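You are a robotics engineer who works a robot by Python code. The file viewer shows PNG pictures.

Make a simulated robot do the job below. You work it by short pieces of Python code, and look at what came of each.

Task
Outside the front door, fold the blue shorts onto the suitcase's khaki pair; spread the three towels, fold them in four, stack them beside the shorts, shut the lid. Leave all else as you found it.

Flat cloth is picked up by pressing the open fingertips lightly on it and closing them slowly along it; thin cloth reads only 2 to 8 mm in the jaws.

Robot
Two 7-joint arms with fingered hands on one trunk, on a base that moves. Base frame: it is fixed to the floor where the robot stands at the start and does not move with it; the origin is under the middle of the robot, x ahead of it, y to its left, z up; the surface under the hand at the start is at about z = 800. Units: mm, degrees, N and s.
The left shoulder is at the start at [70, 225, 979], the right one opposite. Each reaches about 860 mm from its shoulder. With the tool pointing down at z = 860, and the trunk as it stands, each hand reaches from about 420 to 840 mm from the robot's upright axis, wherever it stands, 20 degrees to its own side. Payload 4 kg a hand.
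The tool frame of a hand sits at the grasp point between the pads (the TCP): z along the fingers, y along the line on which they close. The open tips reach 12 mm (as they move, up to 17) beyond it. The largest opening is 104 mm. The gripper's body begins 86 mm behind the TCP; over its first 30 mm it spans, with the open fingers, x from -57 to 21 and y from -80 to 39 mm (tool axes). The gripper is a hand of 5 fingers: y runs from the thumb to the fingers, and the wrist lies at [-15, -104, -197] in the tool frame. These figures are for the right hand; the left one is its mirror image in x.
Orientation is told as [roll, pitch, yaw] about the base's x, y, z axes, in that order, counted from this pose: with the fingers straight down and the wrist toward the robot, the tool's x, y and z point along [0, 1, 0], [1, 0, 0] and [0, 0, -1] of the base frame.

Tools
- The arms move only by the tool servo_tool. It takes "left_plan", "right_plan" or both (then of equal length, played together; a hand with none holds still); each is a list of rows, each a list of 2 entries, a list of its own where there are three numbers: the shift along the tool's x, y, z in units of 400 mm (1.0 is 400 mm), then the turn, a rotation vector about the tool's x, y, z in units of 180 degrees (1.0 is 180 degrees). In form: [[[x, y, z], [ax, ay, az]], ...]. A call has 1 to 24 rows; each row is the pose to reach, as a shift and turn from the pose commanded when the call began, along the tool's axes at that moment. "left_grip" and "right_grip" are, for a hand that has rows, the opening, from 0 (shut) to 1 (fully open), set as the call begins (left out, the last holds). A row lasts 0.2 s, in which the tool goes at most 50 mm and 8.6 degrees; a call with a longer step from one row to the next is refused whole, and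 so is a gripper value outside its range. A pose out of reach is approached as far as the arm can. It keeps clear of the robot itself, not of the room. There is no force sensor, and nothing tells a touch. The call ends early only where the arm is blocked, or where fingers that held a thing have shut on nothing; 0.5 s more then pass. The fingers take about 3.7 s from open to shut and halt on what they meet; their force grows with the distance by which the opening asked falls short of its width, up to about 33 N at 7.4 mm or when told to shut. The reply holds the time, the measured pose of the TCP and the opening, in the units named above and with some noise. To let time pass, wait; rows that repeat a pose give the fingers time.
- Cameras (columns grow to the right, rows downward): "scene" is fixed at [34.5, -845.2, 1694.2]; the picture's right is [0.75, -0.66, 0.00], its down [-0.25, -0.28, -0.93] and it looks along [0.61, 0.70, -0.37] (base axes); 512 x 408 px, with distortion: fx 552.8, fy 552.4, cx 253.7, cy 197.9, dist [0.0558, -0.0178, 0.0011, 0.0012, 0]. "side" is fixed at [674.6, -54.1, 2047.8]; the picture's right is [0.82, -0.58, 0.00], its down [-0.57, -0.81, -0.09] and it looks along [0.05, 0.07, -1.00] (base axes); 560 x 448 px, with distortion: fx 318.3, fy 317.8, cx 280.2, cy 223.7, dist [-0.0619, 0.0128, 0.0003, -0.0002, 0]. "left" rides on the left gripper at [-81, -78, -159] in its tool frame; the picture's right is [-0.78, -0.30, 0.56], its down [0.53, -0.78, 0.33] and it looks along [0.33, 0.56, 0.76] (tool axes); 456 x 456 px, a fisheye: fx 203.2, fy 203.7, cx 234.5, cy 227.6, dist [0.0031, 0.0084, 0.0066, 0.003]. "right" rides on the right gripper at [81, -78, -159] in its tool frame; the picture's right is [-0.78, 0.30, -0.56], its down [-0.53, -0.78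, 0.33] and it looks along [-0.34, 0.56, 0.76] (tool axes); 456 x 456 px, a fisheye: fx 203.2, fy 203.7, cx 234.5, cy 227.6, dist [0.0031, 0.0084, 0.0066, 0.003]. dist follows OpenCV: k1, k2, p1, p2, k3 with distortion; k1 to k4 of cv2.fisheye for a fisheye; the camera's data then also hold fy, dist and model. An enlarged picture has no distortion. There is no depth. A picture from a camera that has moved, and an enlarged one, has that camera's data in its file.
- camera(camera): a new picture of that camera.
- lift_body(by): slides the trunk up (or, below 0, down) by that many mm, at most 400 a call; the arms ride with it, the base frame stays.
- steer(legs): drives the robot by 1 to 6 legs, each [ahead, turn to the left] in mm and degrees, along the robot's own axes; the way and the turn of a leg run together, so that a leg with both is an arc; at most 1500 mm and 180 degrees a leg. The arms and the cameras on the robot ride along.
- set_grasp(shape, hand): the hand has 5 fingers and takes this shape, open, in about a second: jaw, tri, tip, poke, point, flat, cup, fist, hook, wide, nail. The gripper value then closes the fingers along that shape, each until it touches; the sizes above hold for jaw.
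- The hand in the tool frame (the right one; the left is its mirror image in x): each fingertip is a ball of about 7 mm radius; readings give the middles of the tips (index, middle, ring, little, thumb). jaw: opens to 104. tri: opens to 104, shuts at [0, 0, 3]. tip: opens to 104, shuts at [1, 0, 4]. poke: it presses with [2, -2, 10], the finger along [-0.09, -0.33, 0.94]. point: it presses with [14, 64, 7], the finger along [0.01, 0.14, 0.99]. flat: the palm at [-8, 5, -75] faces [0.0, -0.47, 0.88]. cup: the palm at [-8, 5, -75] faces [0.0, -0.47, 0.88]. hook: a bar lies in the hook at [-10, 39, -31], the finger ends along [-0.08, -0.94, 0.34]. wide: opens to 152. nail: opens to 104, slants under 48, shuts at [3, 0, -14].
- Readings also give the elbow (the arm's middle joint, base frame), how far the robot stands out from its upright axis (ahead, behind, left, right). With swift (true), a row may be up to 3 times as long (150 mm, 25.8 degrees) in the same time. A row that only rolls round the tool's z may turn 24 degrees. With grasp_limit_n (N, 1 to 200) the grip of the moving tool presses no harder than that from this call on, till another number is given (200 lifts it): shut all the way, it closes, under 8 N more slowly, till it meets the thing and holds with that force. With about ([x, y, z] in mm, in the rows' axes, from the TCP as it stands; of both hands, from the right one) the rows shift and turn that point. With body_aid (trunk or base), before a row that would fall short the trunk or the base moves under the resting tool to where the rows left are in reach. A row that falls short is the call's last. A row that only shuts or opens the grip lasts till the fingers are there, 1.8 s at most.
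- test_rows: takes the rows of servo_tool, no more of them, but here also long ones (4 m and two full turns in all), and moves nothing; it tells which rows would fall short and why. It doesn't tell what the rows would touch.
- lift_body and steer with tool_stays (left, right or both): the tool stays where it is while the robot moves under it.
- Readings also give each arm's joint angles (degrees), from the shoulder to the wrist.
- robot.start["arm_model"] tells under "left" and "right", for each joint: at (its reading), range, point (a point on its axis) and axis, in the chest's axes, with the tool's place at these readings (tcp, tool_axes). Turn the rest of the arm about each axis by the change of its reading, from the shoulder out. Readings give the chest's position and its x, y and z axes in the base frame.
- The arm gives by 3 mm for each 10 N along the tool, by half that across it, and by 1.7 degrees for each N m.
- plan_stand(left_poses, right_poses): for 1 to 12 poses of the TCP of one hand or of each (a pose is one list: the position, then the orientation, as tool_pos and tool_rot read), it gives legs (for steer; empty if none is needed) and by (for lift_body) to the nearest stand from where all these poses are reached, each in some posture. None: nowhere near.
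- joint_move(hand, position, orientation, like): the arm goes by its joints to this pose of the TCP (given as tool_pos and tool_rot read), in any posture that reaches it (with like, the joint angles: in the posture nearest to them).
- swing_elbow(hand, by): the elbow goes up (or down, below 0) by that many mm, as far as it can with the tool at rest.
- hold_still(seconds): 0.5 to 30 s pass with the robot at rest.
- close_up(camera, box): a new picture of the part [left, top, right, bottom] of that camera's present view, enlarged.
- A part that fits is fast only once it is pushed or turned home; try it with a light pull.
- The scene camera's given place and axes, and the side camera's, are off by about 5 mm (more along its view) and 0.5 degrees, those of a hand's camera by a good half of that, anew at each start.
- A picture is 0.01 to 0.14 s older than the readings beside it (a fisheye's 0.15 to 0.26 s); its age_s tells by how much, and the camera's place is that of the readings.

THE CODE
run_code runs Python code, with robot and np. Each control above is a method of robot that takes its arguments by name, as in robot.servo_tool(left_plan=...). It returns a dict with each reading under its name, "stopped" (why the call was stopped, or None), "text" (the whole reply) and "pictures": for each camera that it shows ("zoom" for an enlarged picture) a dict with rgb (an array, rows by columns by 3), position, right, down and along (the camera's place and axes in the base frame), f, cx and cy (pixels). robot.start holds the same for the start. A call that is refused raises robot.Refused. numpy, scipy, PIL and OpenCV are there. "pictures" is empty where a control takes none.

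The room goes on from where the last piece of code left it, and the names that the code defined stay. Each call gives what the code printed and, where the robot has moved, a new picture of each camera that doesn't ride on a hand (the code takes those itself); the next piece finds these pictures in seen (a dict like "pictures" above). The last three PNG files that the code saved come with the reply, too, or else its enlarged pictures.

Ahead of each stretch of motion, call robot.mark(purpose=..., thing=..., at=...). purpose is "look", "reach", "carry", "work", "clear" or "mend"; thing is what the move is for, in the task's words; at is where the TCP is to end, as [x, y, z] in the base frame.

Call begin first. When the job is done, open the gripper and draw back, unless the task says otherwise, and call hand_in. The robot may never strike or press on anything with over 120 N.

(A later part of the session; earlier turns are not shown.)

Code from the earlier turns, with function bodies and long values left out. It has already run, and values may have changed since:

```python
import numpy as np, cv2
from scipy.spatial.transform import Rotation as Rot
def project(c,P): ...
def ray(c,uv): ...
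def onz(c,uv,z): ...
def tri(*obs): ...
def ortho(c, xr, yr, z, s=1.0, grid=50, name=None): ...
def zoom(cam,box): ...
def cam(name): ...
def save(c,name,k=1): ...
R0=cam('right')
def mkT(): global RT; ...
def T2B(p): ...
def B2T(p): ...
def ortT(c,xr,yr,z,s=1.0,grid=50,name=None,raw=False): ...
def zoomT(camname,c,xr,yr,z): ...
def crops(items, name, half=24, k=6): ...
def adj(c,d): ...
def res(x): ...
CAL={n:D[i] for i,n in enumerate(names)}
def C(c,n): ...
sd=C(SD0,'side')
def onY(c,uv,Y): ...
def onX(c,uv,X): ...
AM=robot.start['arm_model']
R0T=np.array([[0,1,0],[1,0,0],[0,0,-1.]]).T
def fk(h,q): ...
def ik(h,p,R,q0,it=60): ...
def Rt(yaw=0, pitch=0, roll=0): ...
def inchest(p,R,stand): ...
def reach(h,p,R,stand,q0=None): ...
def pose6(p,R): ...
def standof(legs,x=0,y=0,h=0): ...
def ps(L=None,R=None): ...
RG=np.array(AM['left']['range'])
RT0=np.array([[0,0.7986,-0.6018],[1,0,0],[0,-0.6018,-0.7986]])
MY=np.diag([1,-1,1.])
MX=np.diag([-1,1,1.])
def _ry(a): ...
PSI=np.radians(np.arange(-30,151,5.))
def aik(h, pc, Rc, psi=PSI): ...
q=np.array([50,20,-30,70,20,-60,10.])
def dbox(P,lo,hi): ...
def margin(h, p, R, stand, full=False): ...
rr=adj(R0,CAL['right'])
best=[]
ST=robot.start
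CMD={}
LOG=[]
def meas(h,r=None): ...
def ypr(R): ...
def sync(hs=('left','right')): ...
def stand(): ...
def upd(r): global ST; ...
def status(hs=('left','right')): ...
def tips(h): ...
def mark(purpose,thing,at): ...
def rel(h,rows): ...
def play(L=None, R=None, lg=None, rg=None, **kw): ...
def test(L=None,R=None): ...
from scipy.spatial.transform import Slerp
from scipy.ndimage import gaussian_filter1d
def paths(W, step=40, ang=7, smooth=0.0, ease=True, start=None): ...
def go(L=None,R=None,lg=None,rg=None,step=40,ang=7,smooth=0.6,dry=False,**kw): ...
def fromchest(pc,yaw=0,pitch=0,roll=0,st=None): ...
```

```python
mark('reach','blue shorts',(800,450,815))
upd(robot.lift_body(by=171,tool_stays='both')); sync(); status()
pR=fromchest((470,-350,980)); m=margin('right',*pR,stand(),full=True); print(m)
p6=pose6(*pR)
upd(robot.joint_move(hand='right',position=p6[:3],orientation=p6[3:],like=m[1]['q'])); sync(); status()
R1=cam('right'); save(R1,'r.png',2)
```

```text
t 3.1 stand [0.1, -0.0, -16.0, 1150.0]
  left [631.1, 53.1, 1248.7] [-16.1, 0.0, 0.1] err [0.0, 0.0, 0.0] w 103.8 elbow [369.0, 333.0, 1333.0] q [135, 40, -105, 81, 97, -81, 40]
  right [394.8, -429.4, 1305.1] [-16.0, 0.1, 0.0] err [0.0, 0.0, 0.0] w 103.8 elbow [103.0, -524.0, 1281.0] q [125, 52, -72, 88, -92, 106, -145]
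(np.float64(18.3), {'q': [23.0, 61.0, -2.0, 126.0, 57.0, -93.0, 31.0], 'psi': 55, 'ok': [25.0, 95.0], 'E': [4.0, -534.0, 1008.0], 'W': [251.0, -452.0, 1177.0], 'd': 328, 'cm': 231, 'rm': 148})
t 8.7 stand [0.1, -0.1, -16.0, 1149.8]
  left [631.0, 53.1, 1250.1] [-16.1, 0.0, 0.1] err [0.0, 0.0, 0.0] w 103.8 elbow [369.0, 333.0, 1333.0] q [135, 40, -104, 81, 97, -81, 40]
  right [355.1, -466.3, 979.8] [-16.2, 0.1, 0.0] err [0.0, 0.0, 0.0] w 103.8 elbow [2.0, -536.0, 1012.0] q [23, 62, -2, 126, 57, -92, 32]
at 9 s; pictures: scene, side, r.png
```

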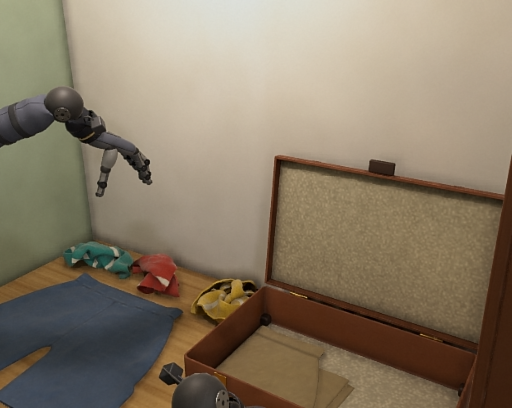

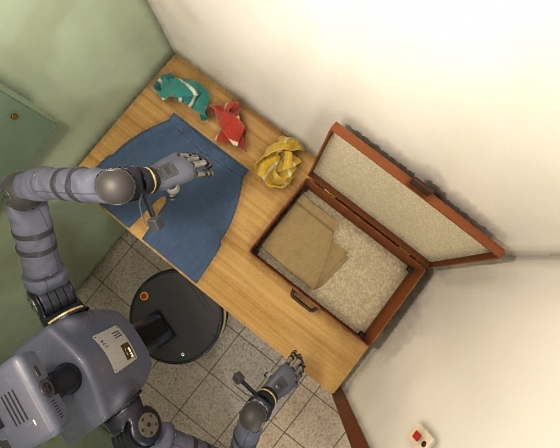

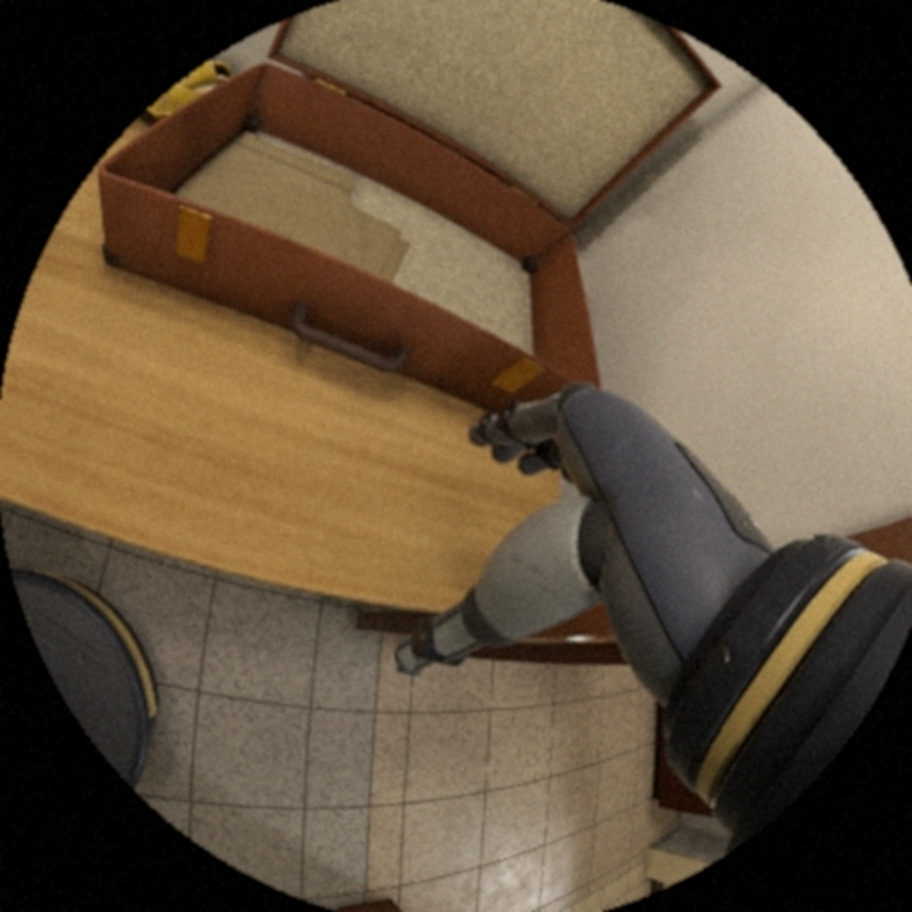

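```python
ortT(R1,(0,600),(-1000,200),0,0.8,100,'o1.png')
mark('reach','blue shorts',(362,563,815))
pL=fromchest((520,10,970))
go(L=[pL],lg=40,rg=40); status()
print(ST['left_fingertips'],ST['right_fingertips'])
```

```text
t 11.3 stand [0.1, -0.1, -16.0, 1150.3]
  left [502.3, -133.6, 969.9] [-16.1, 0.0, 0.1] err [-0.4, 0.2, -0.1] w 40.3 elbow [433.0, 198.0, 1279.0] q [115, 18, -115, 110, 68, -68, 99]
  right [355.5, -466.5, 980.2] [-16.2, 0.1, -0.1] err [0.4, -0.1, 0.4] w 40.9 elbow [2.0, -536.0, 1012.0] q [23, 62, -2, 126, 57, -92, 32]
[[-6.2, 27.1, 4.4], [10.7, 27.0, 3.1], [26.7, 29.1, 0.4], [41.9, 30.0, -12.6], [0.1, -27.7, 3.0]] [[6.2, 26.9, 3.9], [-11.0, 27.4, 3.2], [-26.7, 28.0, 0.1], [-41.4, 29.6, -12.3], [0.2, -28.1, 3.0]]
at 11 s; pictures: scene, side, o1.png
```

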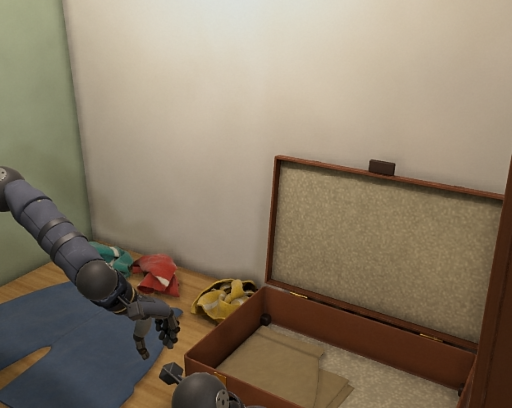

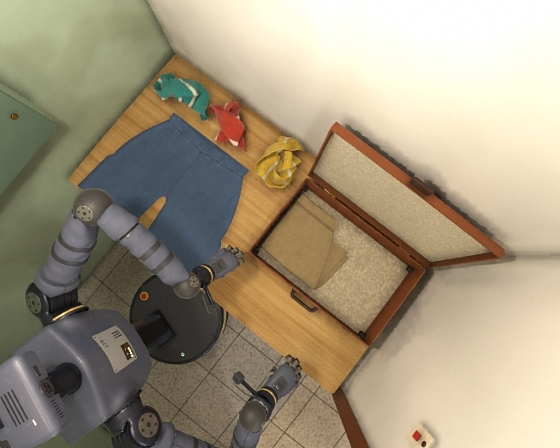

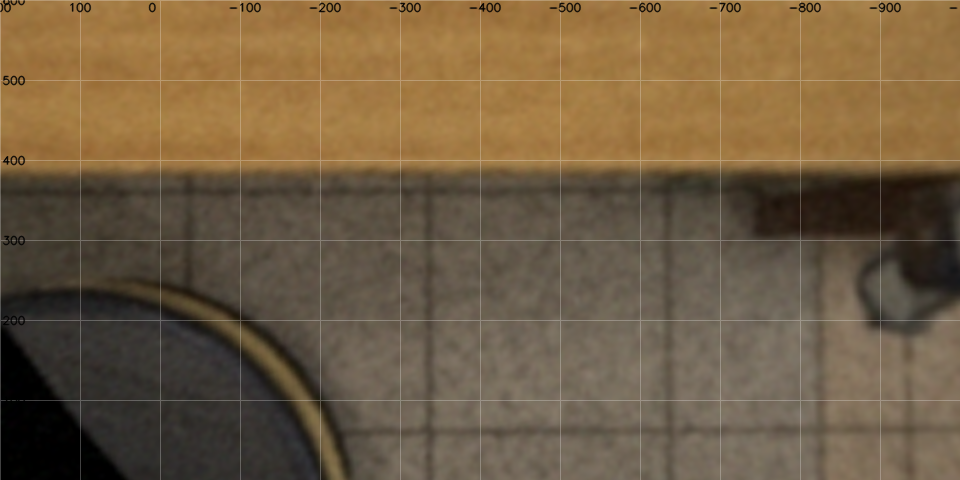

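```python
def zside(xr,yr,z=802): return C(zoomT('side',sd,xr,yr,z),'side')
SH0=zside((320,840),(-70,600)); TW0=[zside((800,1030),yr) for yr in ((330,640),(100,380),(-110,90))]
mark('reach','blue shorts',(800,450,815))
upd(robot.steer(legs=[[0,-8],[231,0],[0,104]])); sync(); status()
ortT(SH0,(320,840),(-70,600),806,1.5,50,'o1.png')
```

```text
t 18.1 stand [210.4, -93.4, 80.8, 1150.2]
  left [283.9, 421.4, 969.9] [80.6, 0.1, 0.0] err [0.0, 0.0, 0.0] w 40.3 elbow [-38.0, 315.0, 1278.0] q [115, 18, -114, 110, 68, -68, 98]
  right [631.3, 314.3, 980.2] [80.6, 0.1, -0.1] err [0.0, 0.0, 0.0] w 40.9 elbow [742.0, -28.0, 1013.0] q [23, 62, -3, 126, 57, -92, 32]
at 18 s; pictures: scene, side, o1.png
```

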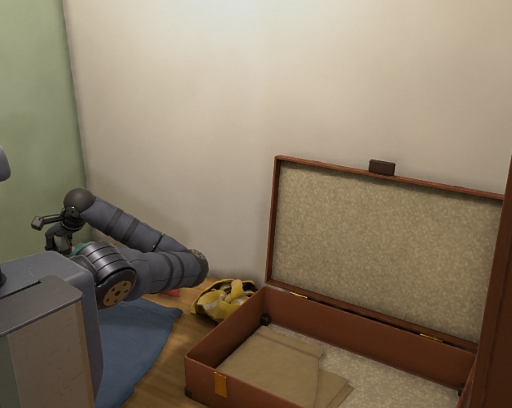

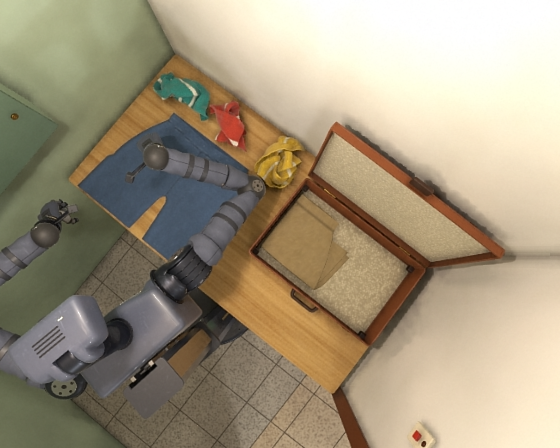

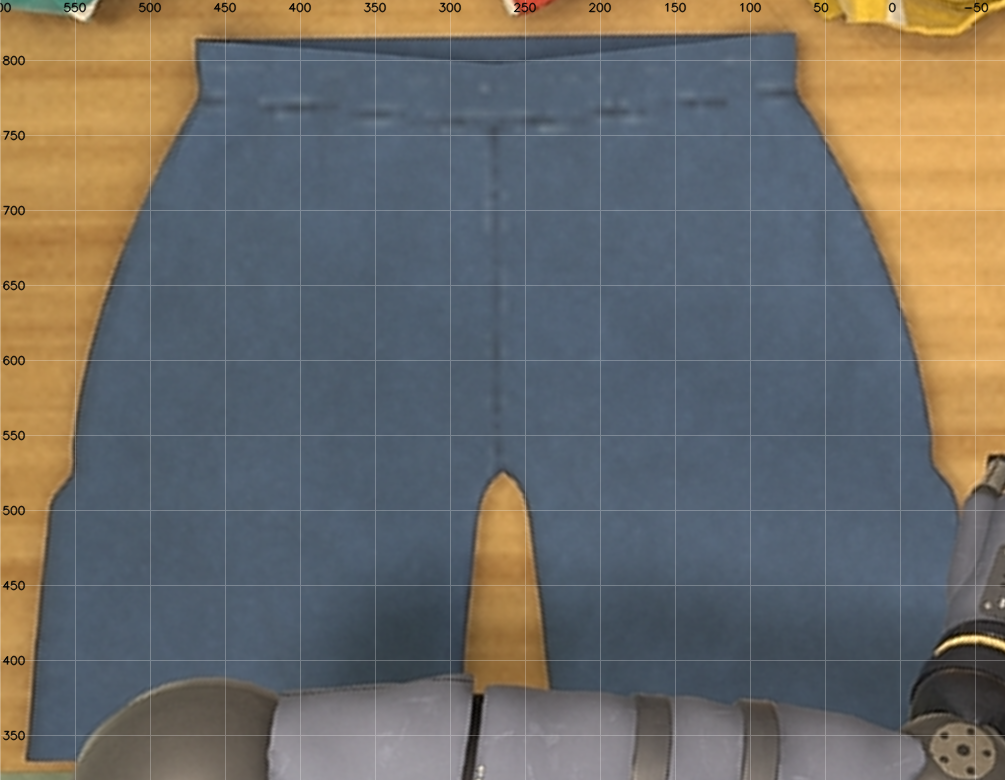

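```python
mark('reach','blue shorts',(792,440,815))
L=[((360,551,850),Rt(88))]; R=[((760,420,900),Rt(87)),((792,440,850),Rt(90))]
L=[((345,525,895),Rt(86)),L[0]]
go(L=L,R=R,dry=True)
go(L=L,R=R,lg=30,rg=30); status()
def hc(h): return cam(h)
L1=hc('left'); R1=hc('right')
def over(im,xr,yr,s,pts,col=(255,0,255)):
    for p in pts: cv2.drawMarker(im,(int(round((yr[1]-p[1])*s)),int(round((xr[1]-p[0])*s))),col,cv2.MARKER_CROSS,10,1)
    return im
a=over(ortT(L1,(300,460),(470,650),806,3,20),(300,460),(470,650),3,tips('left'))
b=over(ortT(R1,(720,880),(360,540),806,3,20),(720,880),(360,540),3,tips('right'))
save(np.hstack([a,b]),'a.png'); save(np.hstack([L1['rgb'],R1['rgb']]),'b.png',1.3)
```

```text
every row is in reach
left fingertips at the last pose, as now bent (base frame): [[193.0, 656.0, 846.0], [177.0, 652.0, 847.0], [161.0, 649.0, 850.0], [146.0, 648.0, 862.0], [201.0, 602.0, 847.0]]
right fingertips at the last pose, as now bent (base frame): [[627.0, 665.0, 846.0], [643.0, 670.0, 847.0], [658.0, 675.0, 850.0], [672.0, 682.0, 862.0], [648.0, 614.0, 847.0]]
t 20.2 stand [210.3, -93.6, 80.7, 1150.2]
  left [360.5, 550.7, 849.5] [87.9, 0.0, 0.3] err [0.5, -0.3, -0.5] w 29.1 elbow [78.0, 332.0, 1163.0] q [94, -2, -118, 64, 66, -59, 88]
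  right [791.7, 439.9, 849.3] [90.0, -0.3, 0.0] err [-0.3, -0.1, -0.7] w 28.8 elbow [711.0, 45.0, 987.0] q [37, 49, -14, 70, 59, -68, -16]
at 20 s; pictures: scene, side, a.png, b.png
```

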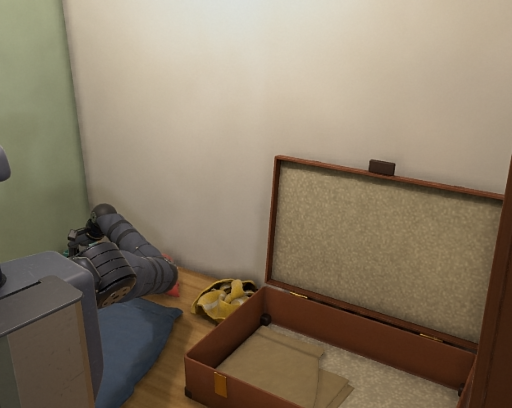

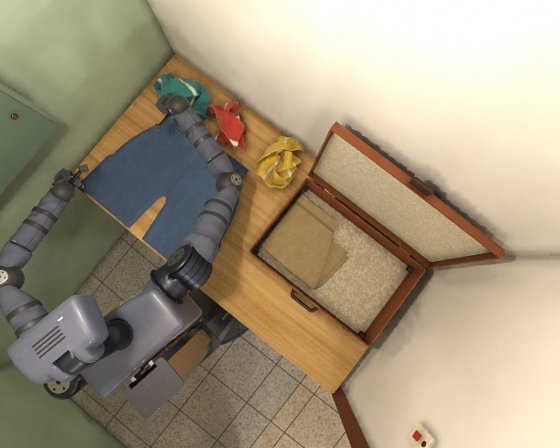

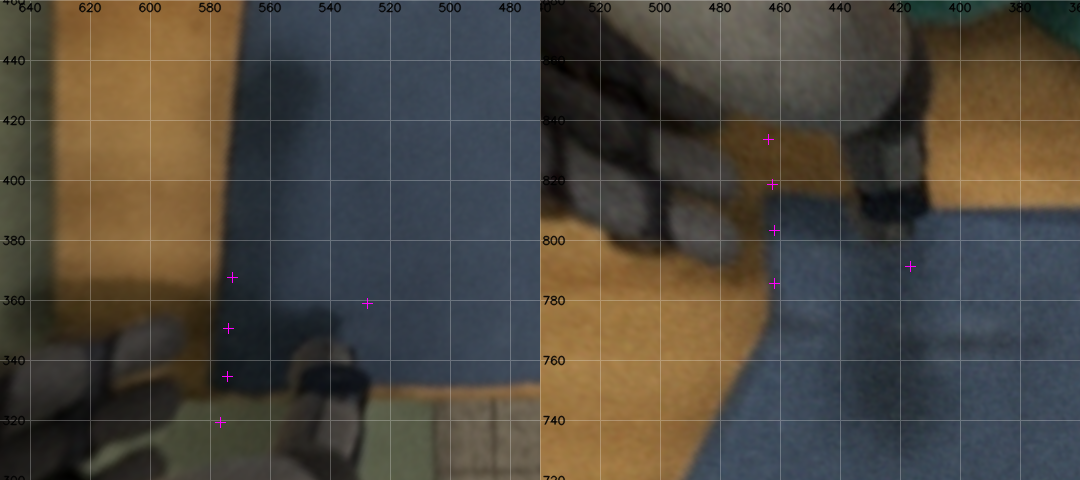

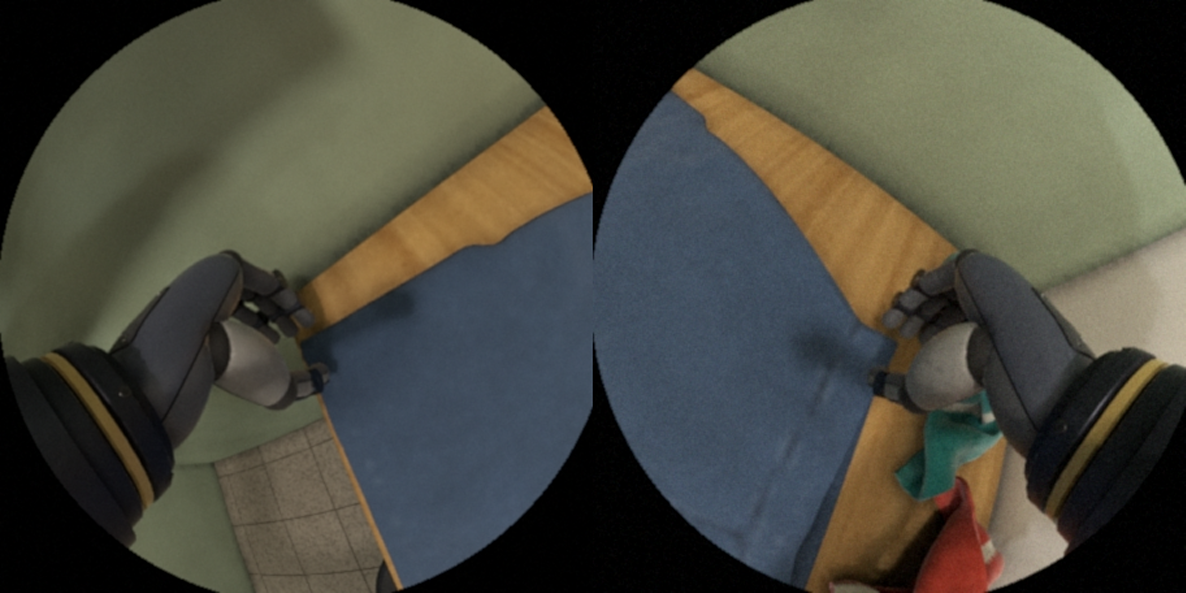

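```python
def rd(h):
    p,R=meas(h); f=np.array(ST[h+'_fingertips'])
    return f"{h[0]} cmdz {CMD[h][0][2]:.1f} err {(p-CMD[h][0]).round(1).tolist()} rot {np.degrees(Rot.from_matrix(CMD[h][1].T@R).as_rotvec()).round(1).tolist()} w {ST[h+'_gripper_width']} tipz {f[:,2].tolist()} tipy {f[[0,1,4],1].tolist()}"
go(L=[((360,548,821),Rt(88))],R=[((791,436,821),Rt(90))],step=12); print(rd('left')); print(rd('right'))
for z in (818,816,814):
    play(L=[((360,548,z),Rt(88))],R=[((791,436,z),Rt(90))]); print(rd('left')); print(rd('right'))
    if max(meas(h)[0][2]-z for h in CMD)>1.2: break
```

```text
l cmdz 821.0 err [0.3, -0.1, -0.6] rot [-0.0, 0.2, 0.1] w 29.1 tipz [4.4, 4.2, -0.1, -11.5, 3.0] tipy [22.3, 22.9, -22.9]
r cmdz 821.0 err [0.1, 0.0, -0.1] rot [-0.3, -0.0, 0.1] w 28.8 tipz [4.5, 4.0, 0.3, -11.5, 3.3] tipy [22.0, 22.2, -23.4]
l cmdz 818.0 err [0.4, 0.1, 0.1] rot [-0.0, 0.3, 0.1] w 29.1 tipz [4.4, 4.2, -0.1, -11.5, 3.0] tipy [22.3, 22.9, -22.9]
r cmdz 818.0 err [0.3, -0.0, -0.5] rot [-0.3, 0.0, -0.0] w 28.8 tipz [4.5, 4.0, 0.3, -11.5, 3.3] tipy [22.0, 22.2, -23.4]
l cmdz 816.0 err [0.6, 0.2, 0.0] rot [-0.0, 0.3, 0.1] w 29.1 tipz [4.4, 4.2, -0.1, -11.5, 3.0] tipy [22.3, 22.9, -22.9]
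r cmdz 816.0 err [0.6, 0.1, 0.3] rot [-0.3, 0.0, -0.0] w 28.8 tipz [4.5, 4.0, 0.3, -11.5, 3.3] tipy [22.0, 22.2, -23.4]
l cmdz 814.0 err [-0.0, -0.4, 0.2] rot [-0.1, 0.2, 0.1] w 29.1 tipz [4.4, 4.2, -0.1, -11.5, 3.0] tipy [22.3, 22.9, -22.9]
r cmdz 814.0 err [0.2, -0.4, 0.6] rot [-0.3, 0.0, -0.0] w 28.8 tipz [4.5, 4.0, 0.3, -11.5, 3.3] tipy [22.0, 22.2, -23.4]
at 23 s; pictures: scene, side
```

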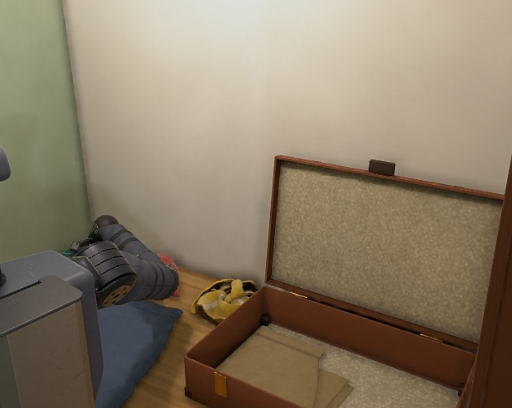

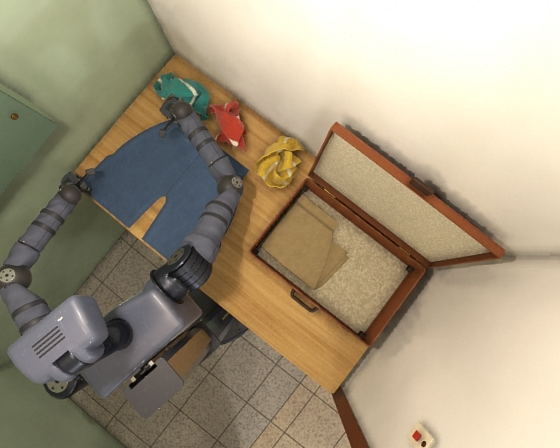

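```python
for z in (812,810,808):
    play(L=[((360,548,z),Rt(88))],R=[((791,436,z),Rt(90))]); print(rd('left')); print(rd('right'))
    if max(meas(h)[0][2]-z for h in CMD)>1.2: break
def handzoom(h,half=45):
    c=cam(h); uv=project(c,T2B(meas(h)[0]))
    return zoom(h,[uv[0]-half,uv[1]-half,uv[0]+half,uv[1]+half])
save(np.hstack([handzoom('left')['rgb'],handzoom('right')['rgb']]),'a.png',1.2)
```

```text
l cmdz 812.0 err [0.2, -0.3, 1.3] rot [-0.1, 0.3, 0.1] w 29.1 tipz [4.4, 4.2, -0.1, -11.5, 3.0] tipy [22.3, 22.9, -22.9]
r cmdz 812.0 err [0.3, -0.3, 2.1] rot [-0.4, -0.1, 0.0] w 29.4 tipz [4.5, 4.0, 0.3, -11.5, 3.3] tipy [22.0, 22.2, -23.4]
at 24 s; pictures: scene, side, a.png
```

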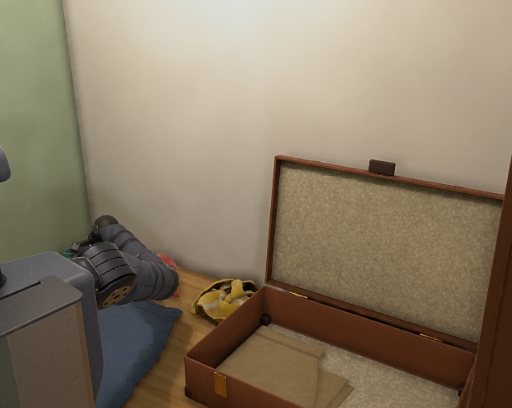

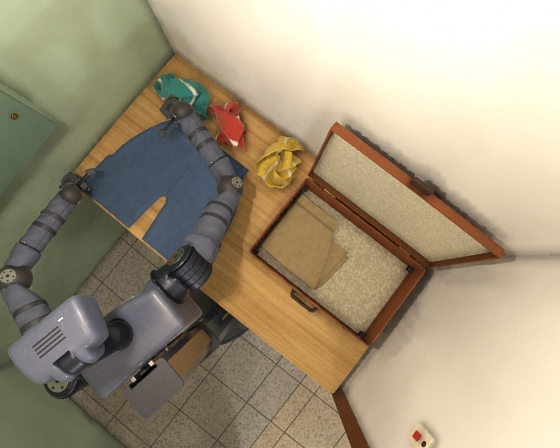

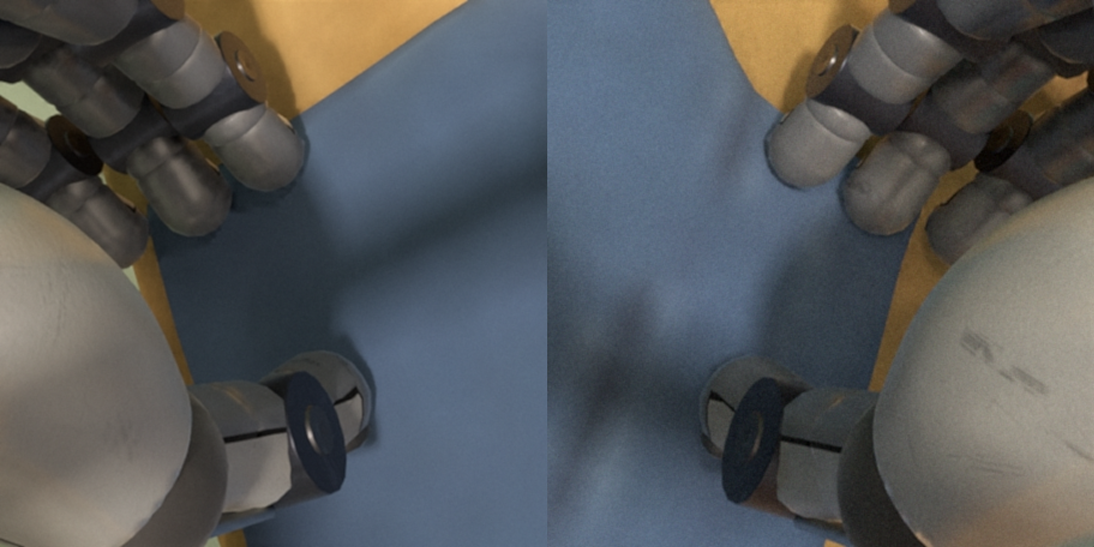

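```python
mark('work','blue shorts',(791,424,812))
Ls=[((360,548-12*k/6,811.7),Rt(88)) for k in range(1,7)]; Rs=[((791,436-12*k/6,812),Rt(90)) for k in range(1,7)]
play(L=Ls+Ls[-1:]*2,R=Rs+Rs[-1:]*2,lg=0,rg=0); print(rd('left')); print(rd('right'))
save(np.hstack([handzoom('left')['rgb'],handzoom('right')['rgb']]),'a.png',1.2)
```

```text
l cmdz 811.7 err [0.7, -0.2, 2.0] rot [-0.1, 0.1, 0.1] w 0.0 tipz [5.1, 4.3, 0.8, -11.1, 2.8] tipy [5.0, 3.2, -8.3]
r cmdz 812.0 err [-1.2, 0.1, 3.4] rot [-0.2, 0.1, -0.1] w 0.0 tipz [5.0, 4.8, 0.8, -11.4, 3.9] tipy [5.4, 6.4, -10.3]
at 26 s; pictures: scene, side, a.png
```

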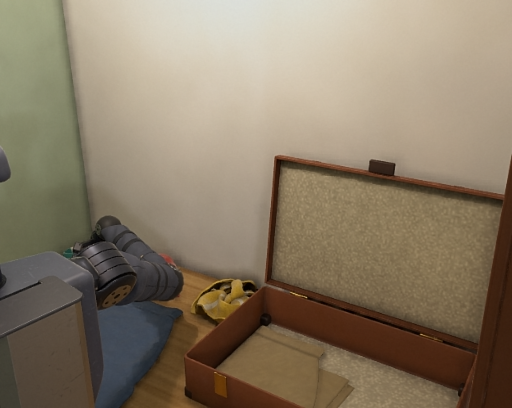

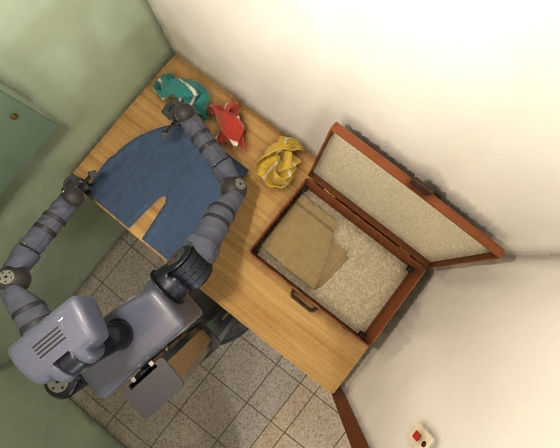

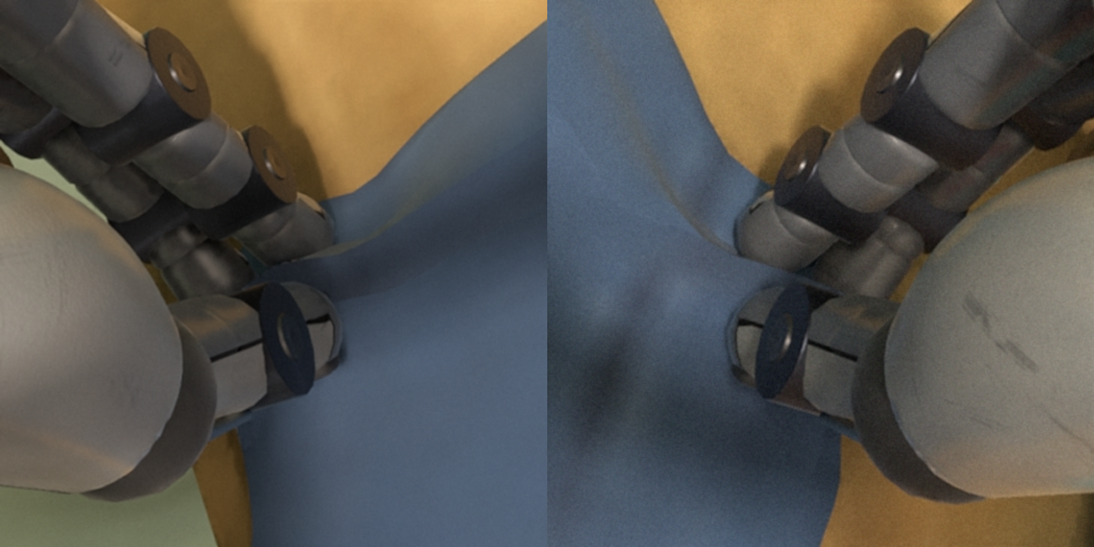

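```python
X,Y,hd,zc=stand(); c,s=np.cos(np.radians(hd)),np.sin(np.radians(hd))
for d in (230,280,330,380):
    s2=(X-d*c,Y-d*s,hd,zc); print(d,[margin('left',(362,8,822),Rt(y,p),s2) for y,p in ((85,0),(85,-20),(85,-35),(65,-20))],margin('right',(791,122,822),Rt(90,-35),s2))
mark('work','blue shorts',(362,8,822))
L=[((361,532,830),Rt(88)),((380,455,990),Rt(88))]; R=[((792,421,826),Rt(90)),((806,385,895),Rt(90))]
go(L=L,R=R,dry=True,step=[12,25])
go(L=L,R=R,step=[12,25]); status()
save(np.hstack([cam('left')['rgb'],cam('right')['rgb']]),'b.png',1.3)
```

```text
230 [np.float64(3.754132413813302), np.float64(-11.489511885470371), np.float64(-6.074511383776226), np.float64(-8.757611143862633)] 15.8995113837762
280 [np.float64(16.254132413813295), np.float64(1.010488114529629), np.float64(-4.19179018944229), np.float64(3.7423888561373673)] 15.8995113837762
330 [np.float64(18.88194664953798), np.float64(12.751914360597297), np.float64(6.393040437189079), np.float64(16.242388856137367)] 15.8995113837762
380 [np.float64(19.129664596413832), np.float64(17.49174969157965), np.float64(15.8995113837762), np.float64(27.891569960362176)] 15.8995113837762
every row is in reach
left fingertips at the last pose, as now bent (base frame): [[245.0, 548.0, 985.0], [231.0, 543.0, 986.0], [214.0, 535.0, 989.0], [198.0, 533.0, 1002.0], [243.0, 533.0, 987.0]]
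right fingertips at the last pose, as now bent (base frame): [[661.0, 595.0, 890.0], [677.0, 601.0, 890.0], [694.0, 600.0, 894.0], [709.0, 605.0, 907.0], [671.0, 582.0, 891.0]]
t 28.1 stand [210.5, -93.3, 80.7, 1150.2]
  left [380.5, 454.9, 990.5] [87.9, -0.1, 0.3] err [0.5, -0.1, 0.5] w 0.0 elbow [57.0, 324.0, 1242.0] q [107, 2, -104, 85, 70, -79, 94]
  right [805.6, 384.3, 894.6] [90.0, 0.1, 0.2] err [-0.4, -0.7, -0.4] w 0.0 elbow [736.0, -6.0, 1006.0] q [29, 58, -7, 81, 66, -72, -13]
at 28 s; pictures: scene, side, b.png
```

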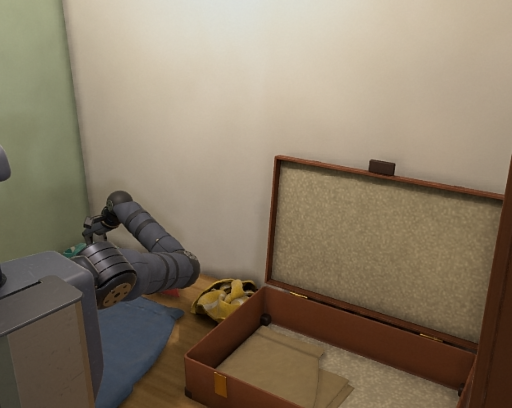

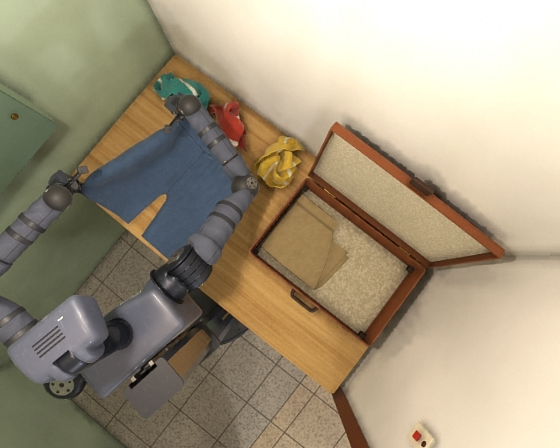

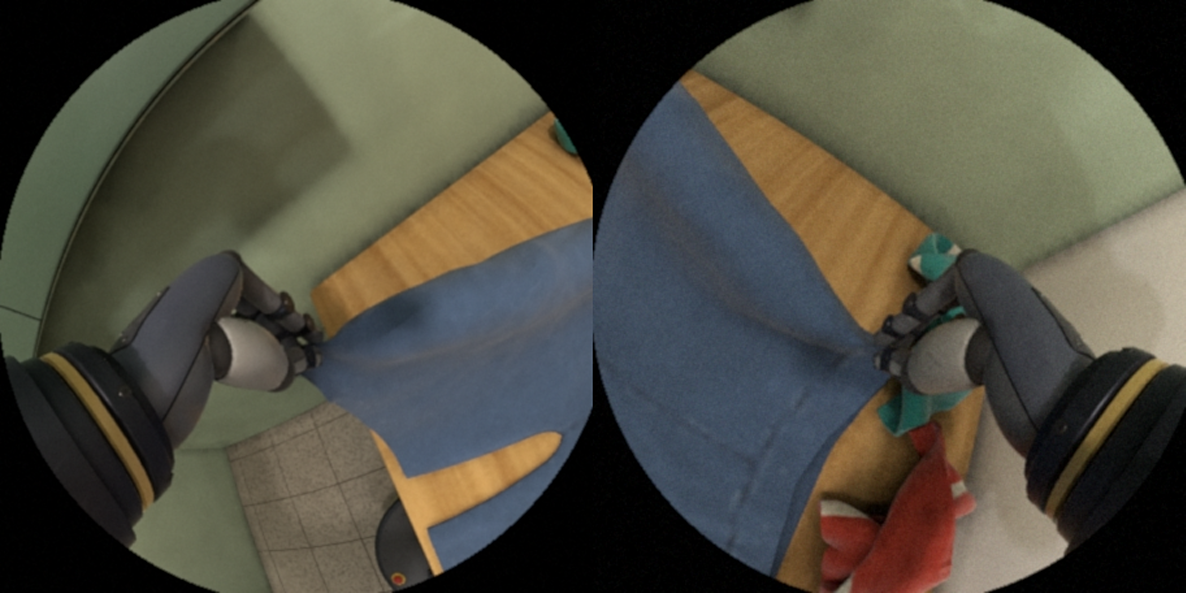

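```python
upd(robot.steer(legs=[[-235,0]])); sync(); status()
save(np.hstack([cam('left')['rgb'],cam('right')['rgb']]),'b.png',1.3)
```

```text
t 30.8 stand [172.8, -326.2, 80.8, 1150.2]
  left [342.0, 221.7, 989.4] [88.0, 0.1, -0.0] err [0.0, 0.0, 0.0] w 0.0 elbow [18.0, 91.0, 1241.0] q [107, 2, -104, 86, 70, -79, 94]
  right [767.8, 152.3, 894.6] [90.0, 0.1, 0.2] err [0.0, 0.0, 0.0] w 0.0 elbow [698.0, -239.0, 1007.0] q [29, 58, -7, 81, 66, -72, -13]
at 31 s; pictures: scene, side, b.png
```

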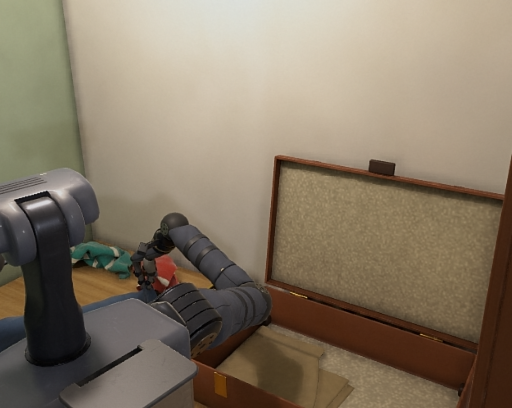

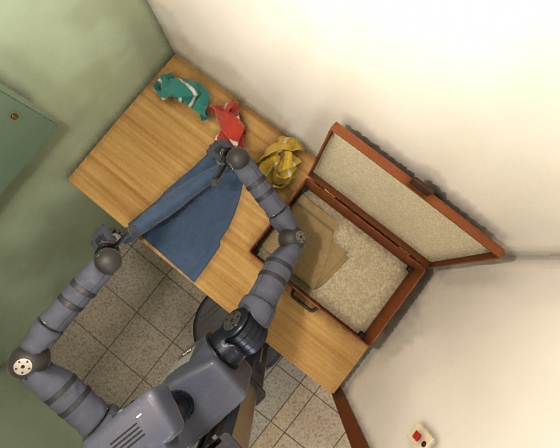

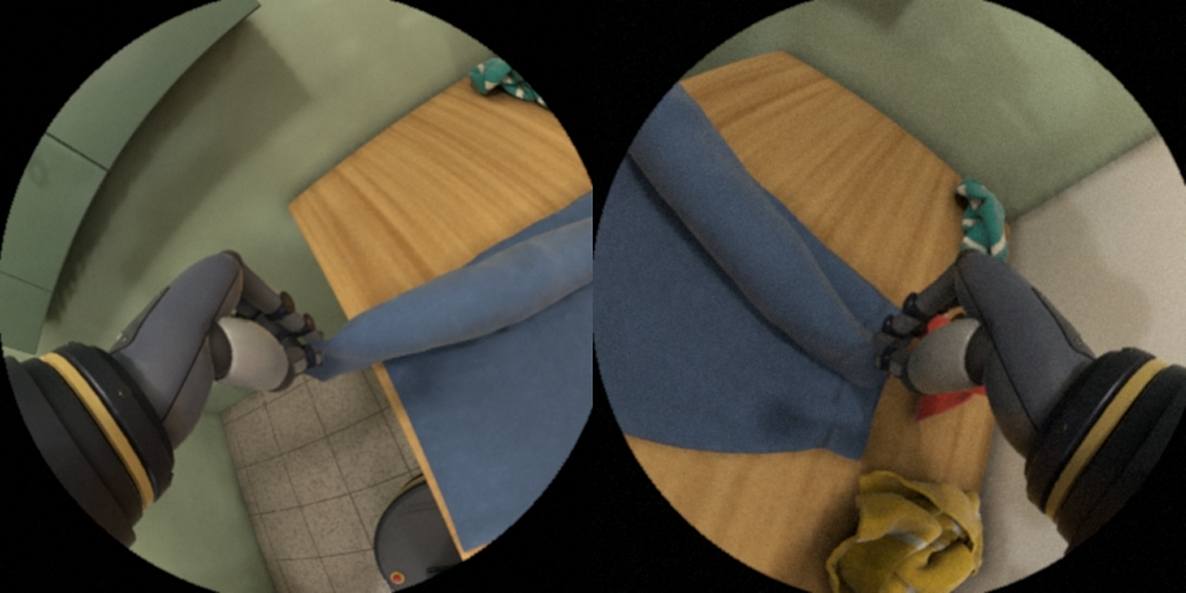

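```python
upd(robot.steer(legs=[[-105,0]],tool_stays='both')); sync(); status()
L=[((360,100,945),Rt(88,-5)),((362,14,850),Rt(88,-15))]; R=[((780,138,872),Rt(90,-5)),((791,126,845),Rt(90,-15))]
r=go(L=L,R=R,dry=True,step=25)
if 'every row is in reach' in r['text']:
    go(L=L,R=R,step=25); status()
L1=cam('left'); R1=cam('right')
save(np.hstack([L1['rgb'],R1['rgb']]),'b.png',1.3)
ortT(zside((300,860),(-100,360)),(300,860),(-100,360),806,1.5,50,'o1.png')
```

```text
t 33.8 stand [156.3, -428.6, 80.8, 1151.2]
  left [342.3, 222.7, 989.1] [88.0, 0.1, -0.1] err [0.0, 0.0, 0.0] w 0.0 elbow [43.0, -14.0, 1210.0] q [101, -5, -103, 56, 72, -72, 74]
  right [768.1, 153.5, 894.7] [90.1, 0.1, 0.1] err [0.0, 0.0, 0.0] w 0.0 elbow [643.0, -222.0, 1032.0] q [56, 44, -19, 50, 56, -71, -26]
every row is in reach
left fingertips at the last pose, as now bent (base frame): [[349.0, 121.0, 847.0], [332.0, 114.0, 847.0], [317.0, 106.0, 849.0], [302.0, 101.0, 863.0], [345.0, 106.0, 845.0]]
right fingertips at the last pose, as now bent (base frame): [[717.0, 342.0, 842.0], [731.0, 349.0, 842.0], [751.0, 346.0, 845.0], [766.0, 348.0, 858.0], [728.0, 331.0, 840.0]]
t 36.6 stand [156.1, -429.1, 80.8, 1151.3]
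  left [361.9, 13.1, 850.2] [88.0, -14.8, 0.0] err [-0.1, -0.9, 0.2] w 0.0 elbow [49.0, -35.0, 1029.0] q [68, -6, -96, 96, 19, -105, 104]
  right [790.7, 125.7, 845.7] [89.9, -15.0, -0.2] err [-0.3, -0.3, 0.7] w 0.0 elbow [651.0, -295.0, 977.0] q [34, 48, -6, 60, 69, -53, -34]
at 37 s; pictures: scene, side, b.png, o1.png
```

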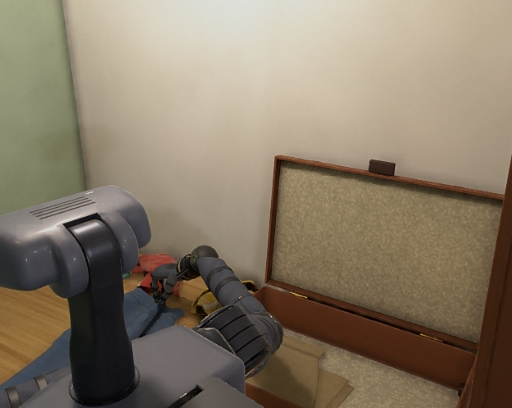

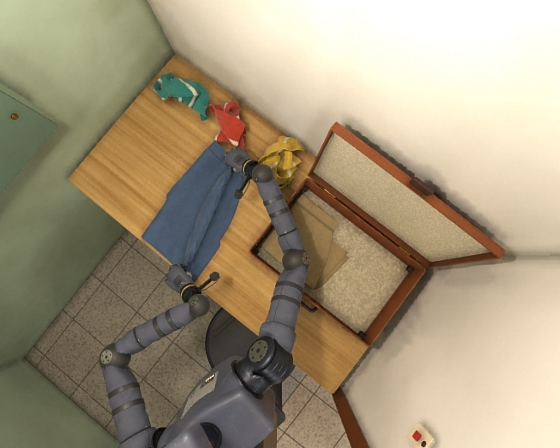

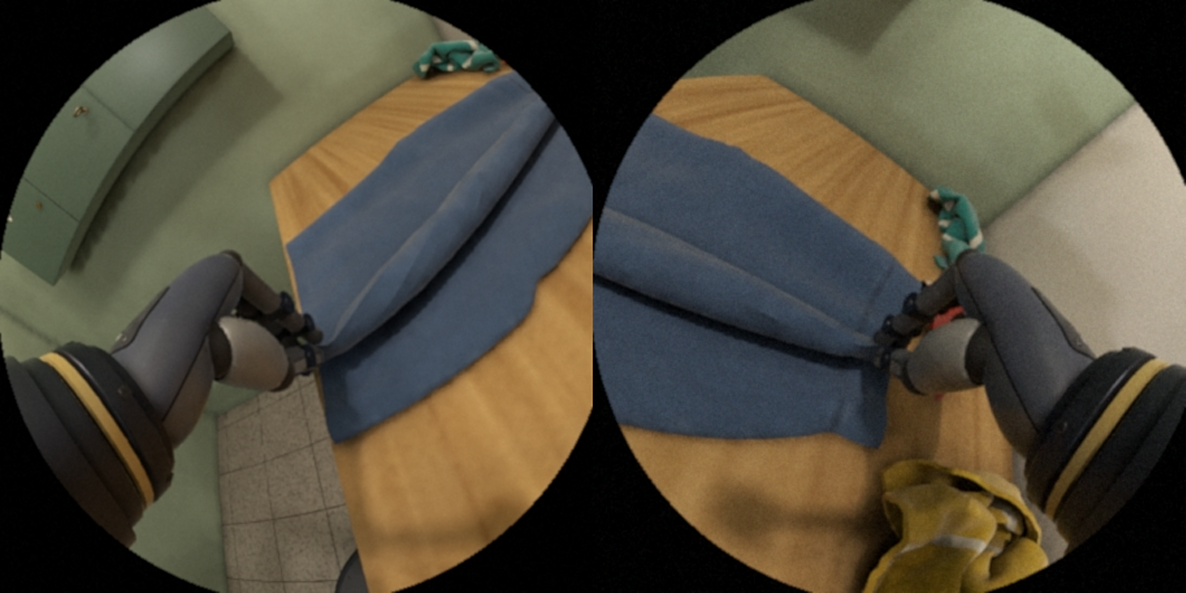

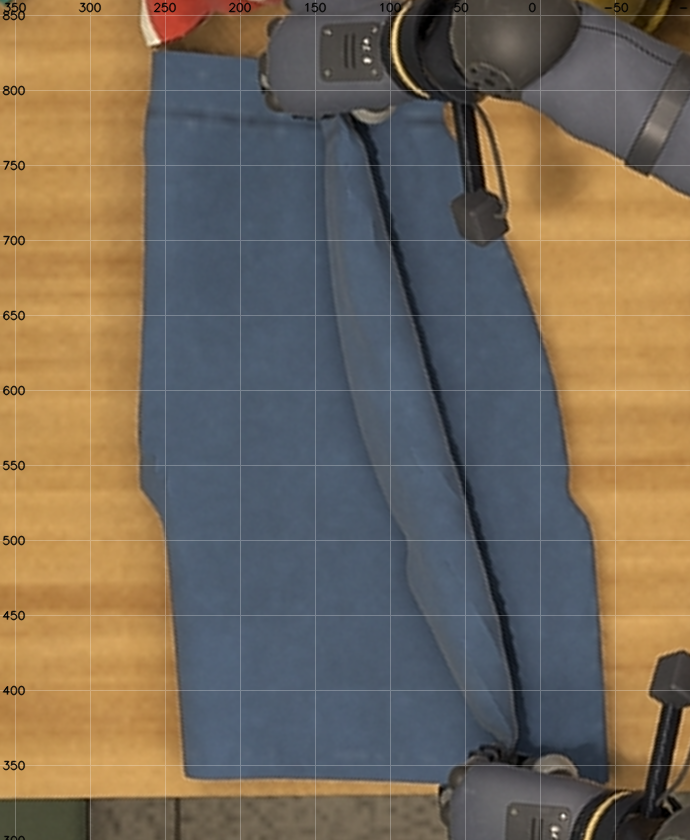

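```python
L=[((362,12,823),Rt(88,8))]; R=[((791,124,823),Rt(90,8))]
go(L=L,R=R,step=12,ang=6); print(rd('left')); print(rd('right'))
play(L=[((362,2,822),Rt(88,8))]*2,R=[((791,114,822),Rt(90,8))]*2,lg=24,rg=24); print(rd('left')); print(rd('right')); status()
save(np.hstack([handzoom('left',70)['rgb'],handzoom('right',70)['rgb']]),'a.png',1.2)
ortT(zside((300,860),(-100,360)),(300,860),(-100,360),806,1.5,50,'o1.png')
```

```text
l cmdz 823.0 err [-0.2, 0.2, 1.4] rot [-0.1, -0.0, -0.2] w 0.0 tipz [4.1, 4.0, 0.8, -11.1, 4.0] tipy [5.8, 2.9, -7.5]
r cmdz 823.0 err [-0.5, -0.5, 1.7] rot [-0.2, 0.1, 0.2] w 0.0 tipz [5.1, 5.9, 0.8, -11.4, 2.9] tipy [5.0, 6.8, -7.8]
l cmdz 822.0 err [-0.3, -0.9, 0.1] rot [-0.1, 0.1, -0.1] w 22.9 tipz [3.7, 3.5, 0.2, -11.9, 4.0] tipy [20.1, 19.3, -21.7]
r cmdz 822.0 err [-0.5, -0.8, 0.5] rot [-0.2, 0.1, 0.2] w 24.2 tipz [3.2, 2.7, 1.4, -12.0, 2.4] tipy [19.3, 19.8, -20.4]
t 39.2 stand [155.7, -429.2, 80.8, 1150.5]
  left [361.7, 1.1, 822.1] [88.1, 7.9, 0.1] err [-0.3, -0.9, 0.1] w 22.9 elbow [37.0, -32.0, 1026.0] q [68, -4, -88, 89, 38, -97, 97]
  right [790.5, 113.2, 822.5] [89.8, 7.8, 0.1] err [-0.5, -0.8, 0.5] w 24.2 elbow [641.0, -228.0, 1020.0] q [53, 44, -20, 42, 56, -70, -31]
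at 39 s; pictures: scene, side, a.png, o1.png
```

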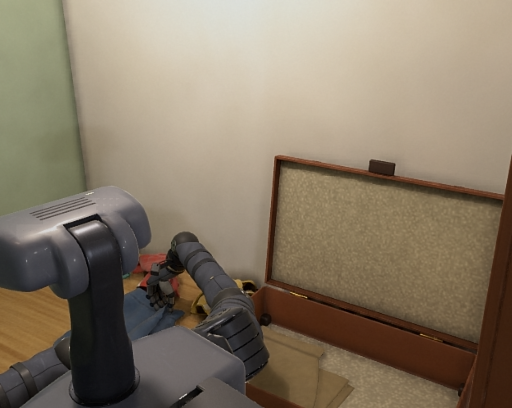

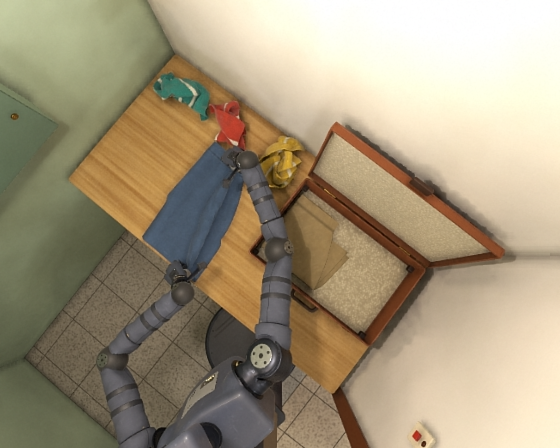

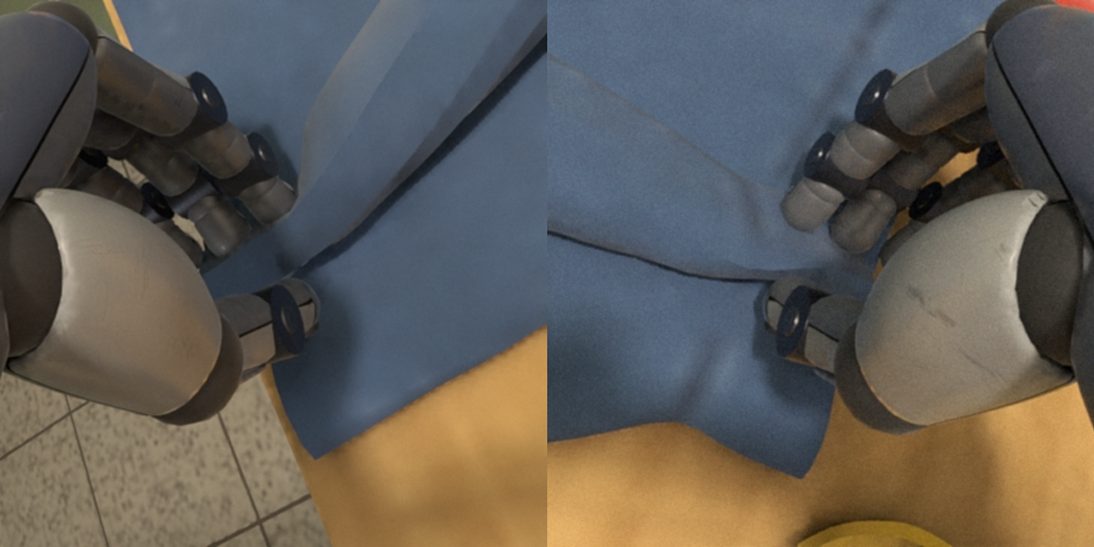

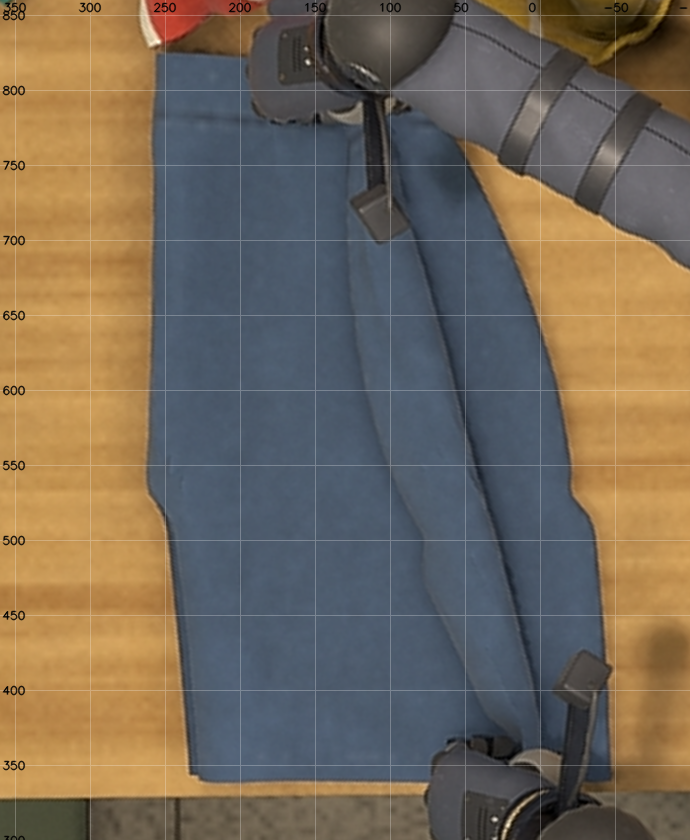

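```python
L=[((362,-25,820),Rt(88,8)),((362,-62,819),Rt(88,8))]; R=[((791,88,820),Rt(90,8)),((791,52,819),Rt(90,8))]
go(L=L,R=R,step=9); print(rd('left')); print(rd('right'))
save(np.hstack([handzoom('left',70)['rgb'],handzoom('right',70)['rgb']]),'a.png',1.2)
ortT(zside((300,860),(-100,360)),(300,860),(-100,360),806,1.5,50,'o1.png')
```

```text
l cmdz 819.0 err [-0.9, -0.1, 1.5] rot [-0.3, -0.1, -0.1] w 23.9 tipz [3.7, 3.9, -0.3, -12.1, 3.2] tipy [19.2, 19.5, -19.8]
r cmdz 819.0 err [-0.8, 0.2, 2.2] rot [-0.4, 0.1, 0.2] w 25.4 tipz [2.7, 3.9, 1.1, -11.3, 2.4] tipy [17.2, 17.7, -20.4]
at 42 s; pictures: scene, side, a.png, o1.png
```

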